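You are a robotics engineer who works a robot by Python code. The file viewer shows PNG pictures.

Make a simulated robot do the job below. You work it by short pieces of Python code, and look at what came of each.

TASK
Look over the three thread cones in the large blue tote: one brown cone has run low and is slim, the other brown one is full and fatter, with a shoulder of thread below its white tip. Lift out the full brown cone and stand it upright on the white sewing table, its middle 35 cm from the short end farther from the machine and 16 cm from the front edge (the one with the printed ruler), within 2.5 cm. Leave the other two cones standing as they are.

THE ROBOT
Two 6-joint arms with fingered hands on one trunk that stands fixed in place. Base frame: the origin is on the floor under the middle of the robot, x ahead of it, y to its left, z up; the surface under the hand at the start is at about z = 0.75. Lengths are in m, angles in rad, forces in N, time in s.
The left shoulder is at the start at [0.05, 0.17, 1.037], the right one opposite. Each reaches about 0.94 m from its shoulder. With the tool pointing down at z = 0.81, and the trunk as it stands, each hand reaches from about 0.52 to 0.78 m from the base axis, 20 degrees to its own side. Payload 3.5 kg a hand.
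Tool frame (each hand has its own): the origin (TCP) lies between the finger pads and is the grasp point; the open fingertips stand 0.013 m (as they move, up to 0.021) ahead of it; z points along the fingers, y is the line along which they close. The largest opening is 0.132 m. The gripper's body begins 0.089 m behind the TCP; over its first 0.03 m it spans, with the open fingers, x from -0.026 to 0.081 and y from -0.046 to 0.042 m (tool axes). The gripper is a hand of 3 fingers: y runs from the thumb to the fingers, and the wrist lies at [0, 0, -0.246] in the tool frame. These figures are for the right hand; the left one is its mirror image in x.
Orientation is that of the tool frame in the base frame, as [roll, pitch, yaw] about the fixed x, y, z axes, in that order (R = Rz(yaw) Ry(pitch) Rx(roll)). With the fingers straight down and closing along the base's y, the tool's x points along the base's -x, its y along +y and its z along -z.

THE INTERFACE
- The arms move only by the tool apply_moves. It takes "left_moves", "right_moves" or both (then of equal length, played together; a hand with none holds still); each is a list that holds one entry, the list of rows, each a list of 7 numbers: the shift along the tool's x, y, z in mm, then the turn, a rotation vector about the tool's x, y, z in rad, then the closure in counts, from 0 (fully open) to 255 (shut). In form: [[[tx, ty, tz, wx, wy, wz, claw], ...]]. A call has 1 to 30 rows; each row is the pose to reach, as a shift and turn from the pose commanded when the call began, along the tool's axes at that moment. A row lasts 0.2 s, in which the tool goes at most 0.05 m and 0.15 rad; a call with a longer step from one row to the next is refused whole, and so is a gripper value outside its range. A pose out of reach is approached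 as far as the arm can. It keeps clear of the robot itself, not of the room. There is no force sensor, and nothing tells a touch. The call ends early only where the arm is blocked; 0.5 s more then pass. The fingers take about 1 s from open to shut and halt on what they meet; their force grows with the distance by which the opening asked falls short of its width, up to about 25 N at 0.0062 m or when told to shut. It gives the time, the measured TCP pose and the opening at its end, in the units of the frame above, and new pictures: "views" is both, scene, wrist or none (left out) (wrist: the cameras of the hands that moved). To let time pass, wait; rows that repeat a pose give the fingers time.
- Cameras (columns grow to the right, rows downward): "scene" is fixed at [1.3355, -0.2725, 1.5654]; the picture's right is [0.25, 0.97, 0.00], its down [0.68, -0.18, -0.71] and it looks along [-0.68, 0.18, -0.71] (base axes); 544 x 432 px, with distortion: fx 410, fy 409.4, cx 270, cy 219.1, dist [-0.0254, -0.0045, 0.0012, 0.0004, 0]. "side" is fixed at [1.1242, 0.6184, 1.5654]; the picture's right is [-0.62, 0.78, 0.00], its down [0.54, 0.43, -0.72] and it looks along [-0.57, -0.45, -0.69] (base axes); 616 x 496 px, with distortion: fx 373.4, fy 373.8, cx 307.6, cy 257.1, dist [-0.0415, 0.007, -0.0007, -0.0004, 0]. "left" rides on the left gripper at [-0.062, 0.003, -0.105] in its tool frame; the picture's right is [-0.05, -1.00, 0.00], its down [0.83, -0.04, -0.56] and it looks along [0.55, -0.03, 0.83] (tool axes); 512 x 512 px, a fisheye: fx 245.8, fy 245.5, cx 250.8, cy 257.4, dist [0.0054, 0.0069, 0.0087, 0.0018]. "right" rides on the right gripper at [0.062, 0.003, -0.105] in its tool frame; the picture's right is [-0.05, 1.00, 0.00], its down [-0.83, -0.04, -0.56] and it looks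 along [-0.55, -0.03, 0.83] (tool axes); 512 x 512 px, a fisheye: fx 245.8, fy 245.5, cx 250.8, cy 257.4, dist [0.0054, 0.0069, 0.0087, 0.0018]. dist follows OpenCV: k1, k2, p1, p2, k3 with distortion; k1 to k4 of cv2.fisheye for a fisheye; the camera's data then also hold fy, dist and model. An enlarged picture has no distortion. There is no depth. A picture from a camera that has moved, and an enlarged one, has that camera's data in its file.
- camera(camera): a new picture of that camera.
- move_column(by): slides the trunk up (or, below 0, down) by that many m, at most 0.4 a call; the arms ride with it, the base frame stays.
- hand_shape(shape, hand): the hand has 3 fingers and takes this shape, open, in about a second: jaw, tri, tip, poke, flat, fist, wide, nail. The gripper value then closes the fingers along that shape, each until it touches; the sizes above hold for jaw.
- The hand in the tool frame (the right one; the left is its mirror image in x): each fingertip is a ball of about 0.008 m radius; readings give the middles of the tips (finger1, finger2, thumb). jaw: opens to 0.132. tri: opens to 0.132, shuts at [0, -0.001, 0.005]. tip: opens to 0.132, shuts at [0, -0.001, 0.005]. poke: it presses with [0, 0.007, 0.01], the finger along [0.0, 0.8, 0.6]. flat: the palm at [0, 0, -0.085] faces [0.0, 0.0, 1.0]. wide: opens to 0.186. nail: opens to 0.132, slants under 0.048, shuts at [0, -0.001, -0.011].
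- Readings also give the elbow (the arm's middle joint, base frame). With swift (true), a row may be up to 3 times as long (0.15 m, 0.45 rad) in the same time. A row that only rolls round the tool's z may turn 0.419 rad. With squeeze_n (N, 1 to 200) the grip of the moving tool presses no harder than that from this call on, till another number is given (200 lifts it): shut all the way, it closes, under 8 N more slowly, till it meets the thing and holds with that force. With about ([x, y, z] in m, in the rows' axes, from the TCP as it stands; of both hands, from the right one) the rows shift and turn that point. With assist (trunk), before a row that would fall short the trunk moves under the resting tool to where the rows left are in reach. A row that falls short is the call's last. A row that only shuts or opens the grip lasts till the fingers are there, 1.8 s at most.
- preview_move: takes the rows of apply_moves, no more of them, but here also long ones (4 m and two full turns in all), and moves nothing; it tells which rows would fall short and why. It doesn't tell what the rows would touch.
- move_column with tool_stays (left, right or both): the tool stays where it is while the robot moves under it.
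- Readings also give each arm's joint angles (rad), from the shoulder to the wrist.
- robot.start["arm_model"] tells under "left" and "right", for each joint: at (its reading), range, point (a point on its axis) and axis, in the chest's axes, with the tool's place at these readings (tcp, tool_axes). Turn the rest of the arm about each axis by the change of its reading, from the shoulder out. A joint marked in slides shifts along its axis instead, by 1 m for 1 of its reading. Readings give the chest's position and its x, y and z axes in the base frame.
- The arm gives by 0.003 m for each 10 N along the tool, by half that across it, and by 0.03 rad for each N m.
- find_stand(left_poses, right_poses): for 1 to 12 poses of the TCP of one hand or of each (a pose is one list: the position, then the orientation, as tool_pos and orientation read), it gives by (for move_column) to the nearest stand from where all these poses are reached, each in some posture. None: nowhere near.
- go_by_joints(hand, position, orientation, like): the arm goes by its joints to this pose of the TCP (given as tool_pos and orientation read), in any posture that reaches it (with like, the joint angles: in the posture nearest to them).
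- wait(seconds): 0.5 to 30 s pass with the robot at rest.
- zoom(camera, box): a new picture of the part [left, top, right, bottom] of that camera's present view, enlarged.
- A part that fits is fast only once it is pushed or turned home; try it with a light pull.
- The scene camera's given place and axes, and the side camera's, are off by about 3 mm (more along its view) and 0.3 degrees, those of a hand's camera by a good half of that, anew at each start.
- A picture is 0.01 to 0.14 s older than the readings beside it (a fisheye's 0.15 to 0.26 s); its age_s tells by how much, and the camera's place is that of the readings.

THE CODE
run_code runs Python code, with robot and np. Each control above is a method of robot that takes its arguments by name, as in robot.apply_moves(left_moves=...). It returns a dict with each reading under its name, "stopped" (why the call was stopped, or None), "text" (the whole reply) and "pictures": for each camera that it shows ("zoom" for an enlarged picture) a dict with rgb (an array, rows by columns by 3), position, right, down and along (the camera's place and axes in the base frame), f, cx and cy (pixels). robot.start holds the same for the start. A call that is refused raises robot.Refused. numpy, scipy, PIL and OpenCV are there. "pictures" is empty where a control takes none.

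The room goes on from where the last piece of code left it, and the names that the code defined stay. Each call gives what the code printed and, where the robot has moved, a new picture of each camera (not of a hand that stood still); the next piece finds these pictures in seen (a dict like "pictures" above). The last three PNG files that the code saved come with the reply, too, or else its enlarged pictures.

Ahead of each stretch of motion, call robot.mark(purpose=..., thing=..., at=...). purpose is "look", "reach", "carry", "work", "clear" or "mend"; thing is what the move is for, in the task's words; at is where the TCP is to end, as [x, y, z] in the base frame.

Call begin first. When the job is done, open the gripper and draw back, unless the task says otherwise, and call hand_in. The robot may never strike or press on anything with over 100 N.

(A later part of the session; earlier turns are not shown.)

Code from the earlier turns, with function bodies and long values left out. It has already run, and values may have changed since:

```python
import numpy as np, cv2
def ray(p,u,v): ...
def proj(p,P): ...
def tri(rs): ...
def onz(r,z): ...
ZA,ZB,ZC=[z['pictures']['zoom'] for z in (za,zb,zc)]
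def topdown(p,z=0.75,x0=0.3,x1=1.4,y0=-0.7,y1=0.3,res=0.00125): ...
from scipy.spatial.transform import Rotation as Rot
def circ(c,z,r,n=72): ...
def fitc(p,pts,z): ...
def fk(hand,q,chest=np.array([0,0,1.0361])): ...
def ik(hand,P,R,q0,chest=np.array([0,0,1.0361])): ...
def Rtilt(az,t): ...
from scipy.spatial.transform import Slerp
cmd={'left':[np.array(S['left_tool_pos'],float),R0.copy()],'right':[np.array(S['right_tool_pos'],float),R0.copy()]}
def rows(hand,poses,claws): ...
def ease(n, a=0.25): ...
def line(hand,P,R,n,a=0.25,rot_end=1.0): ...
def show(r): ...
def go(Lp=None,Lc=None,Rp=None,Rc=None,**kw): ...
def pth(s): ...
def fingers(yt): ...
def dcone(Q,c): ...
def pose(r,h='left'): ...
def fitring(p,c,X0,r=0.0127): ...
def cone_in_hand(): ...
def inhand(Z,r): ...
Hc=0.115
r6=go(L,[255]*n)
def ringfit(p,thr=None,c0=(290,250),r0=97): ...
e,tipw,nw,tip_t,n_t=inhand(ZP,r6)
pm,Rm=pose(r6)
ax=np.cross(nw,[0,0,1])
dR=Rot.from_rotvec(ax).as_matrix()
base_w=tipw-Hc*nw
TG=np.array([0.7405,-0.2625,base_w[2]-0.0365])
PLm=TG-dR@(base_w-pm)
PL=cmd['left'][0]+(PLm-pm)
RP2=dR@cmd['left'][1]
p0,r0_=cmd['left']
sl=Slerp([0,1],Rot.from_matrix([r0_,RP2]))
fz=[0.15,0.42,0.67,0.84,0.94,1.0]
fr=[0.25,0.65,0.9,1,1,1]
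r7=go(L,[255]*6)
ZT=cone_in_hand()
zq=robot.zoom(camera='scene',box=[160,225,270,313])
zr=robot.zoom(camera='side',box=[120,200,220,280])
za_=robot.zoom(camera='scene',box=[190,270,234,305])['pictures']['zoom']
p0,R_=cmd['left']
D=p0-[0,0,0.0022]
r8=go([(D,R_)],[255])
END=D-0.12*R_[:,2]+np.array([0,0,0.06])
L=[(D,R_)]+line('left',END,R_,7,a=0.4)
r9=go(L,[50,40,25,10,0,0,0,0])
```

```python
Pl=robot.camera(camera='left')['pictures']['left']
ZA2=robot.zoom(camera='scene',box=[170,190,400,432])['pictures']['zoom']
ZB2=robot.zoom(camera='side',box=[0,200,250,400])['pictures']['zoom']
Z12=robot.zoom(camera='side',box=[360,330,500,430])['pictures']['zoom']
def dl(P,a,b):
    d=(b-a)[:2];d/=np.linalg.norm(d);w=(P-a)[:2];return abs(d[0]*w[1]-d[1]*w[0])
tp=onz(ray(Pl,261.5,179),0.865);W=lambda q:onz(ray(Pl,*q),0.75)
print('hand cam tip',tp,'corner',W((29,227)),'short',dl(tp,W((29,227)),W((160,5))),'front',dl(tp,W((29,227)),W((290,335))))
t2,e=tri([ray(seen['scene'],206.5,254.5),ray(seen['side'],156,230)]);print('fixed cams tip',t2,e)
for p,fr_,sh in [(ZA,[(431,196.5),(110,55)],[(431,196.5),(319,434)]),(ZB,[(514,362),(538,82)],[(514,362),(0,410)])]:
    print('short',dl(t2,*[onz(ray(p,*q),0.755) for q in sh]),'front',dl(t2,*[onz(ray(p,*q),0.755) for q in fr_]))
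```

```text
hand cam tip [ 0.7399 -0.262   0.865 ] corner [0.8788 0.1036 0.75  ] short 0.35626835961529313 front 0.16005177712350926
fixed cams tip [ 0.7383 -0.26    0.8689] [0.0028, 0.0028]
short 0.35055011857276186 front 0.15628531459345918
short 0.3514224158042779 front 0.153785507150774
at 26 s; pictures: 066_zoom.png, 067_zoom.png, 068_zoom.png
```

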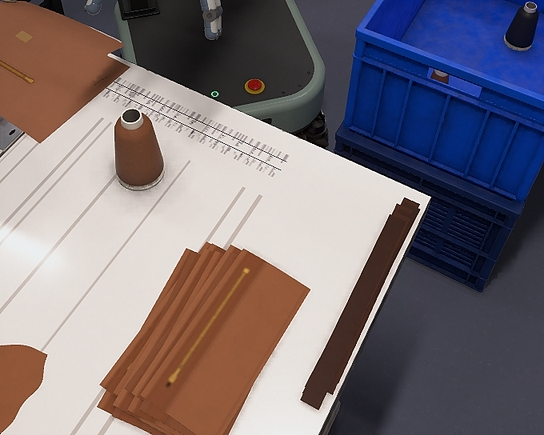

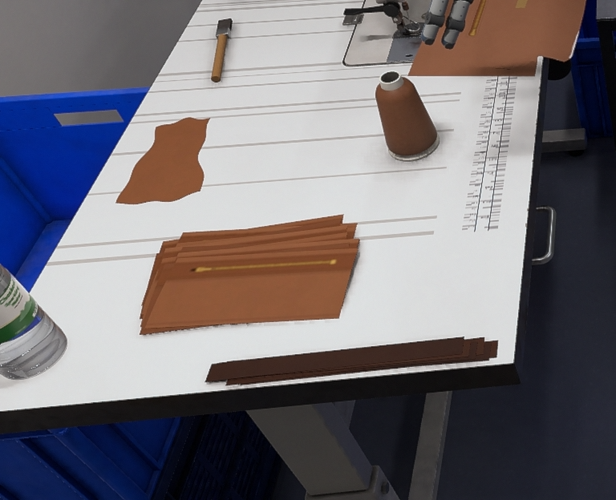

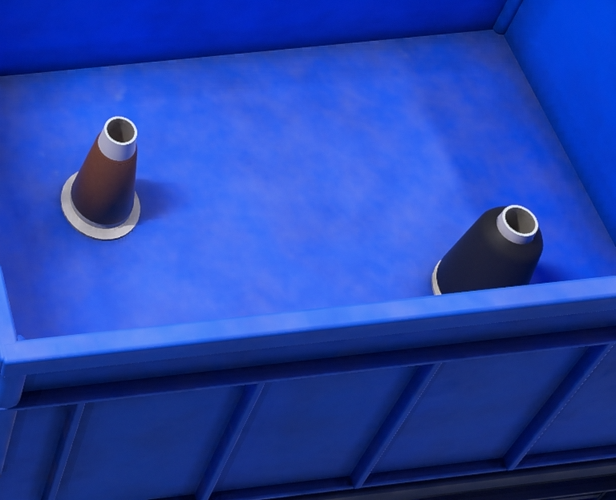

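Request:
hand_in()

```text
Handed in.
```

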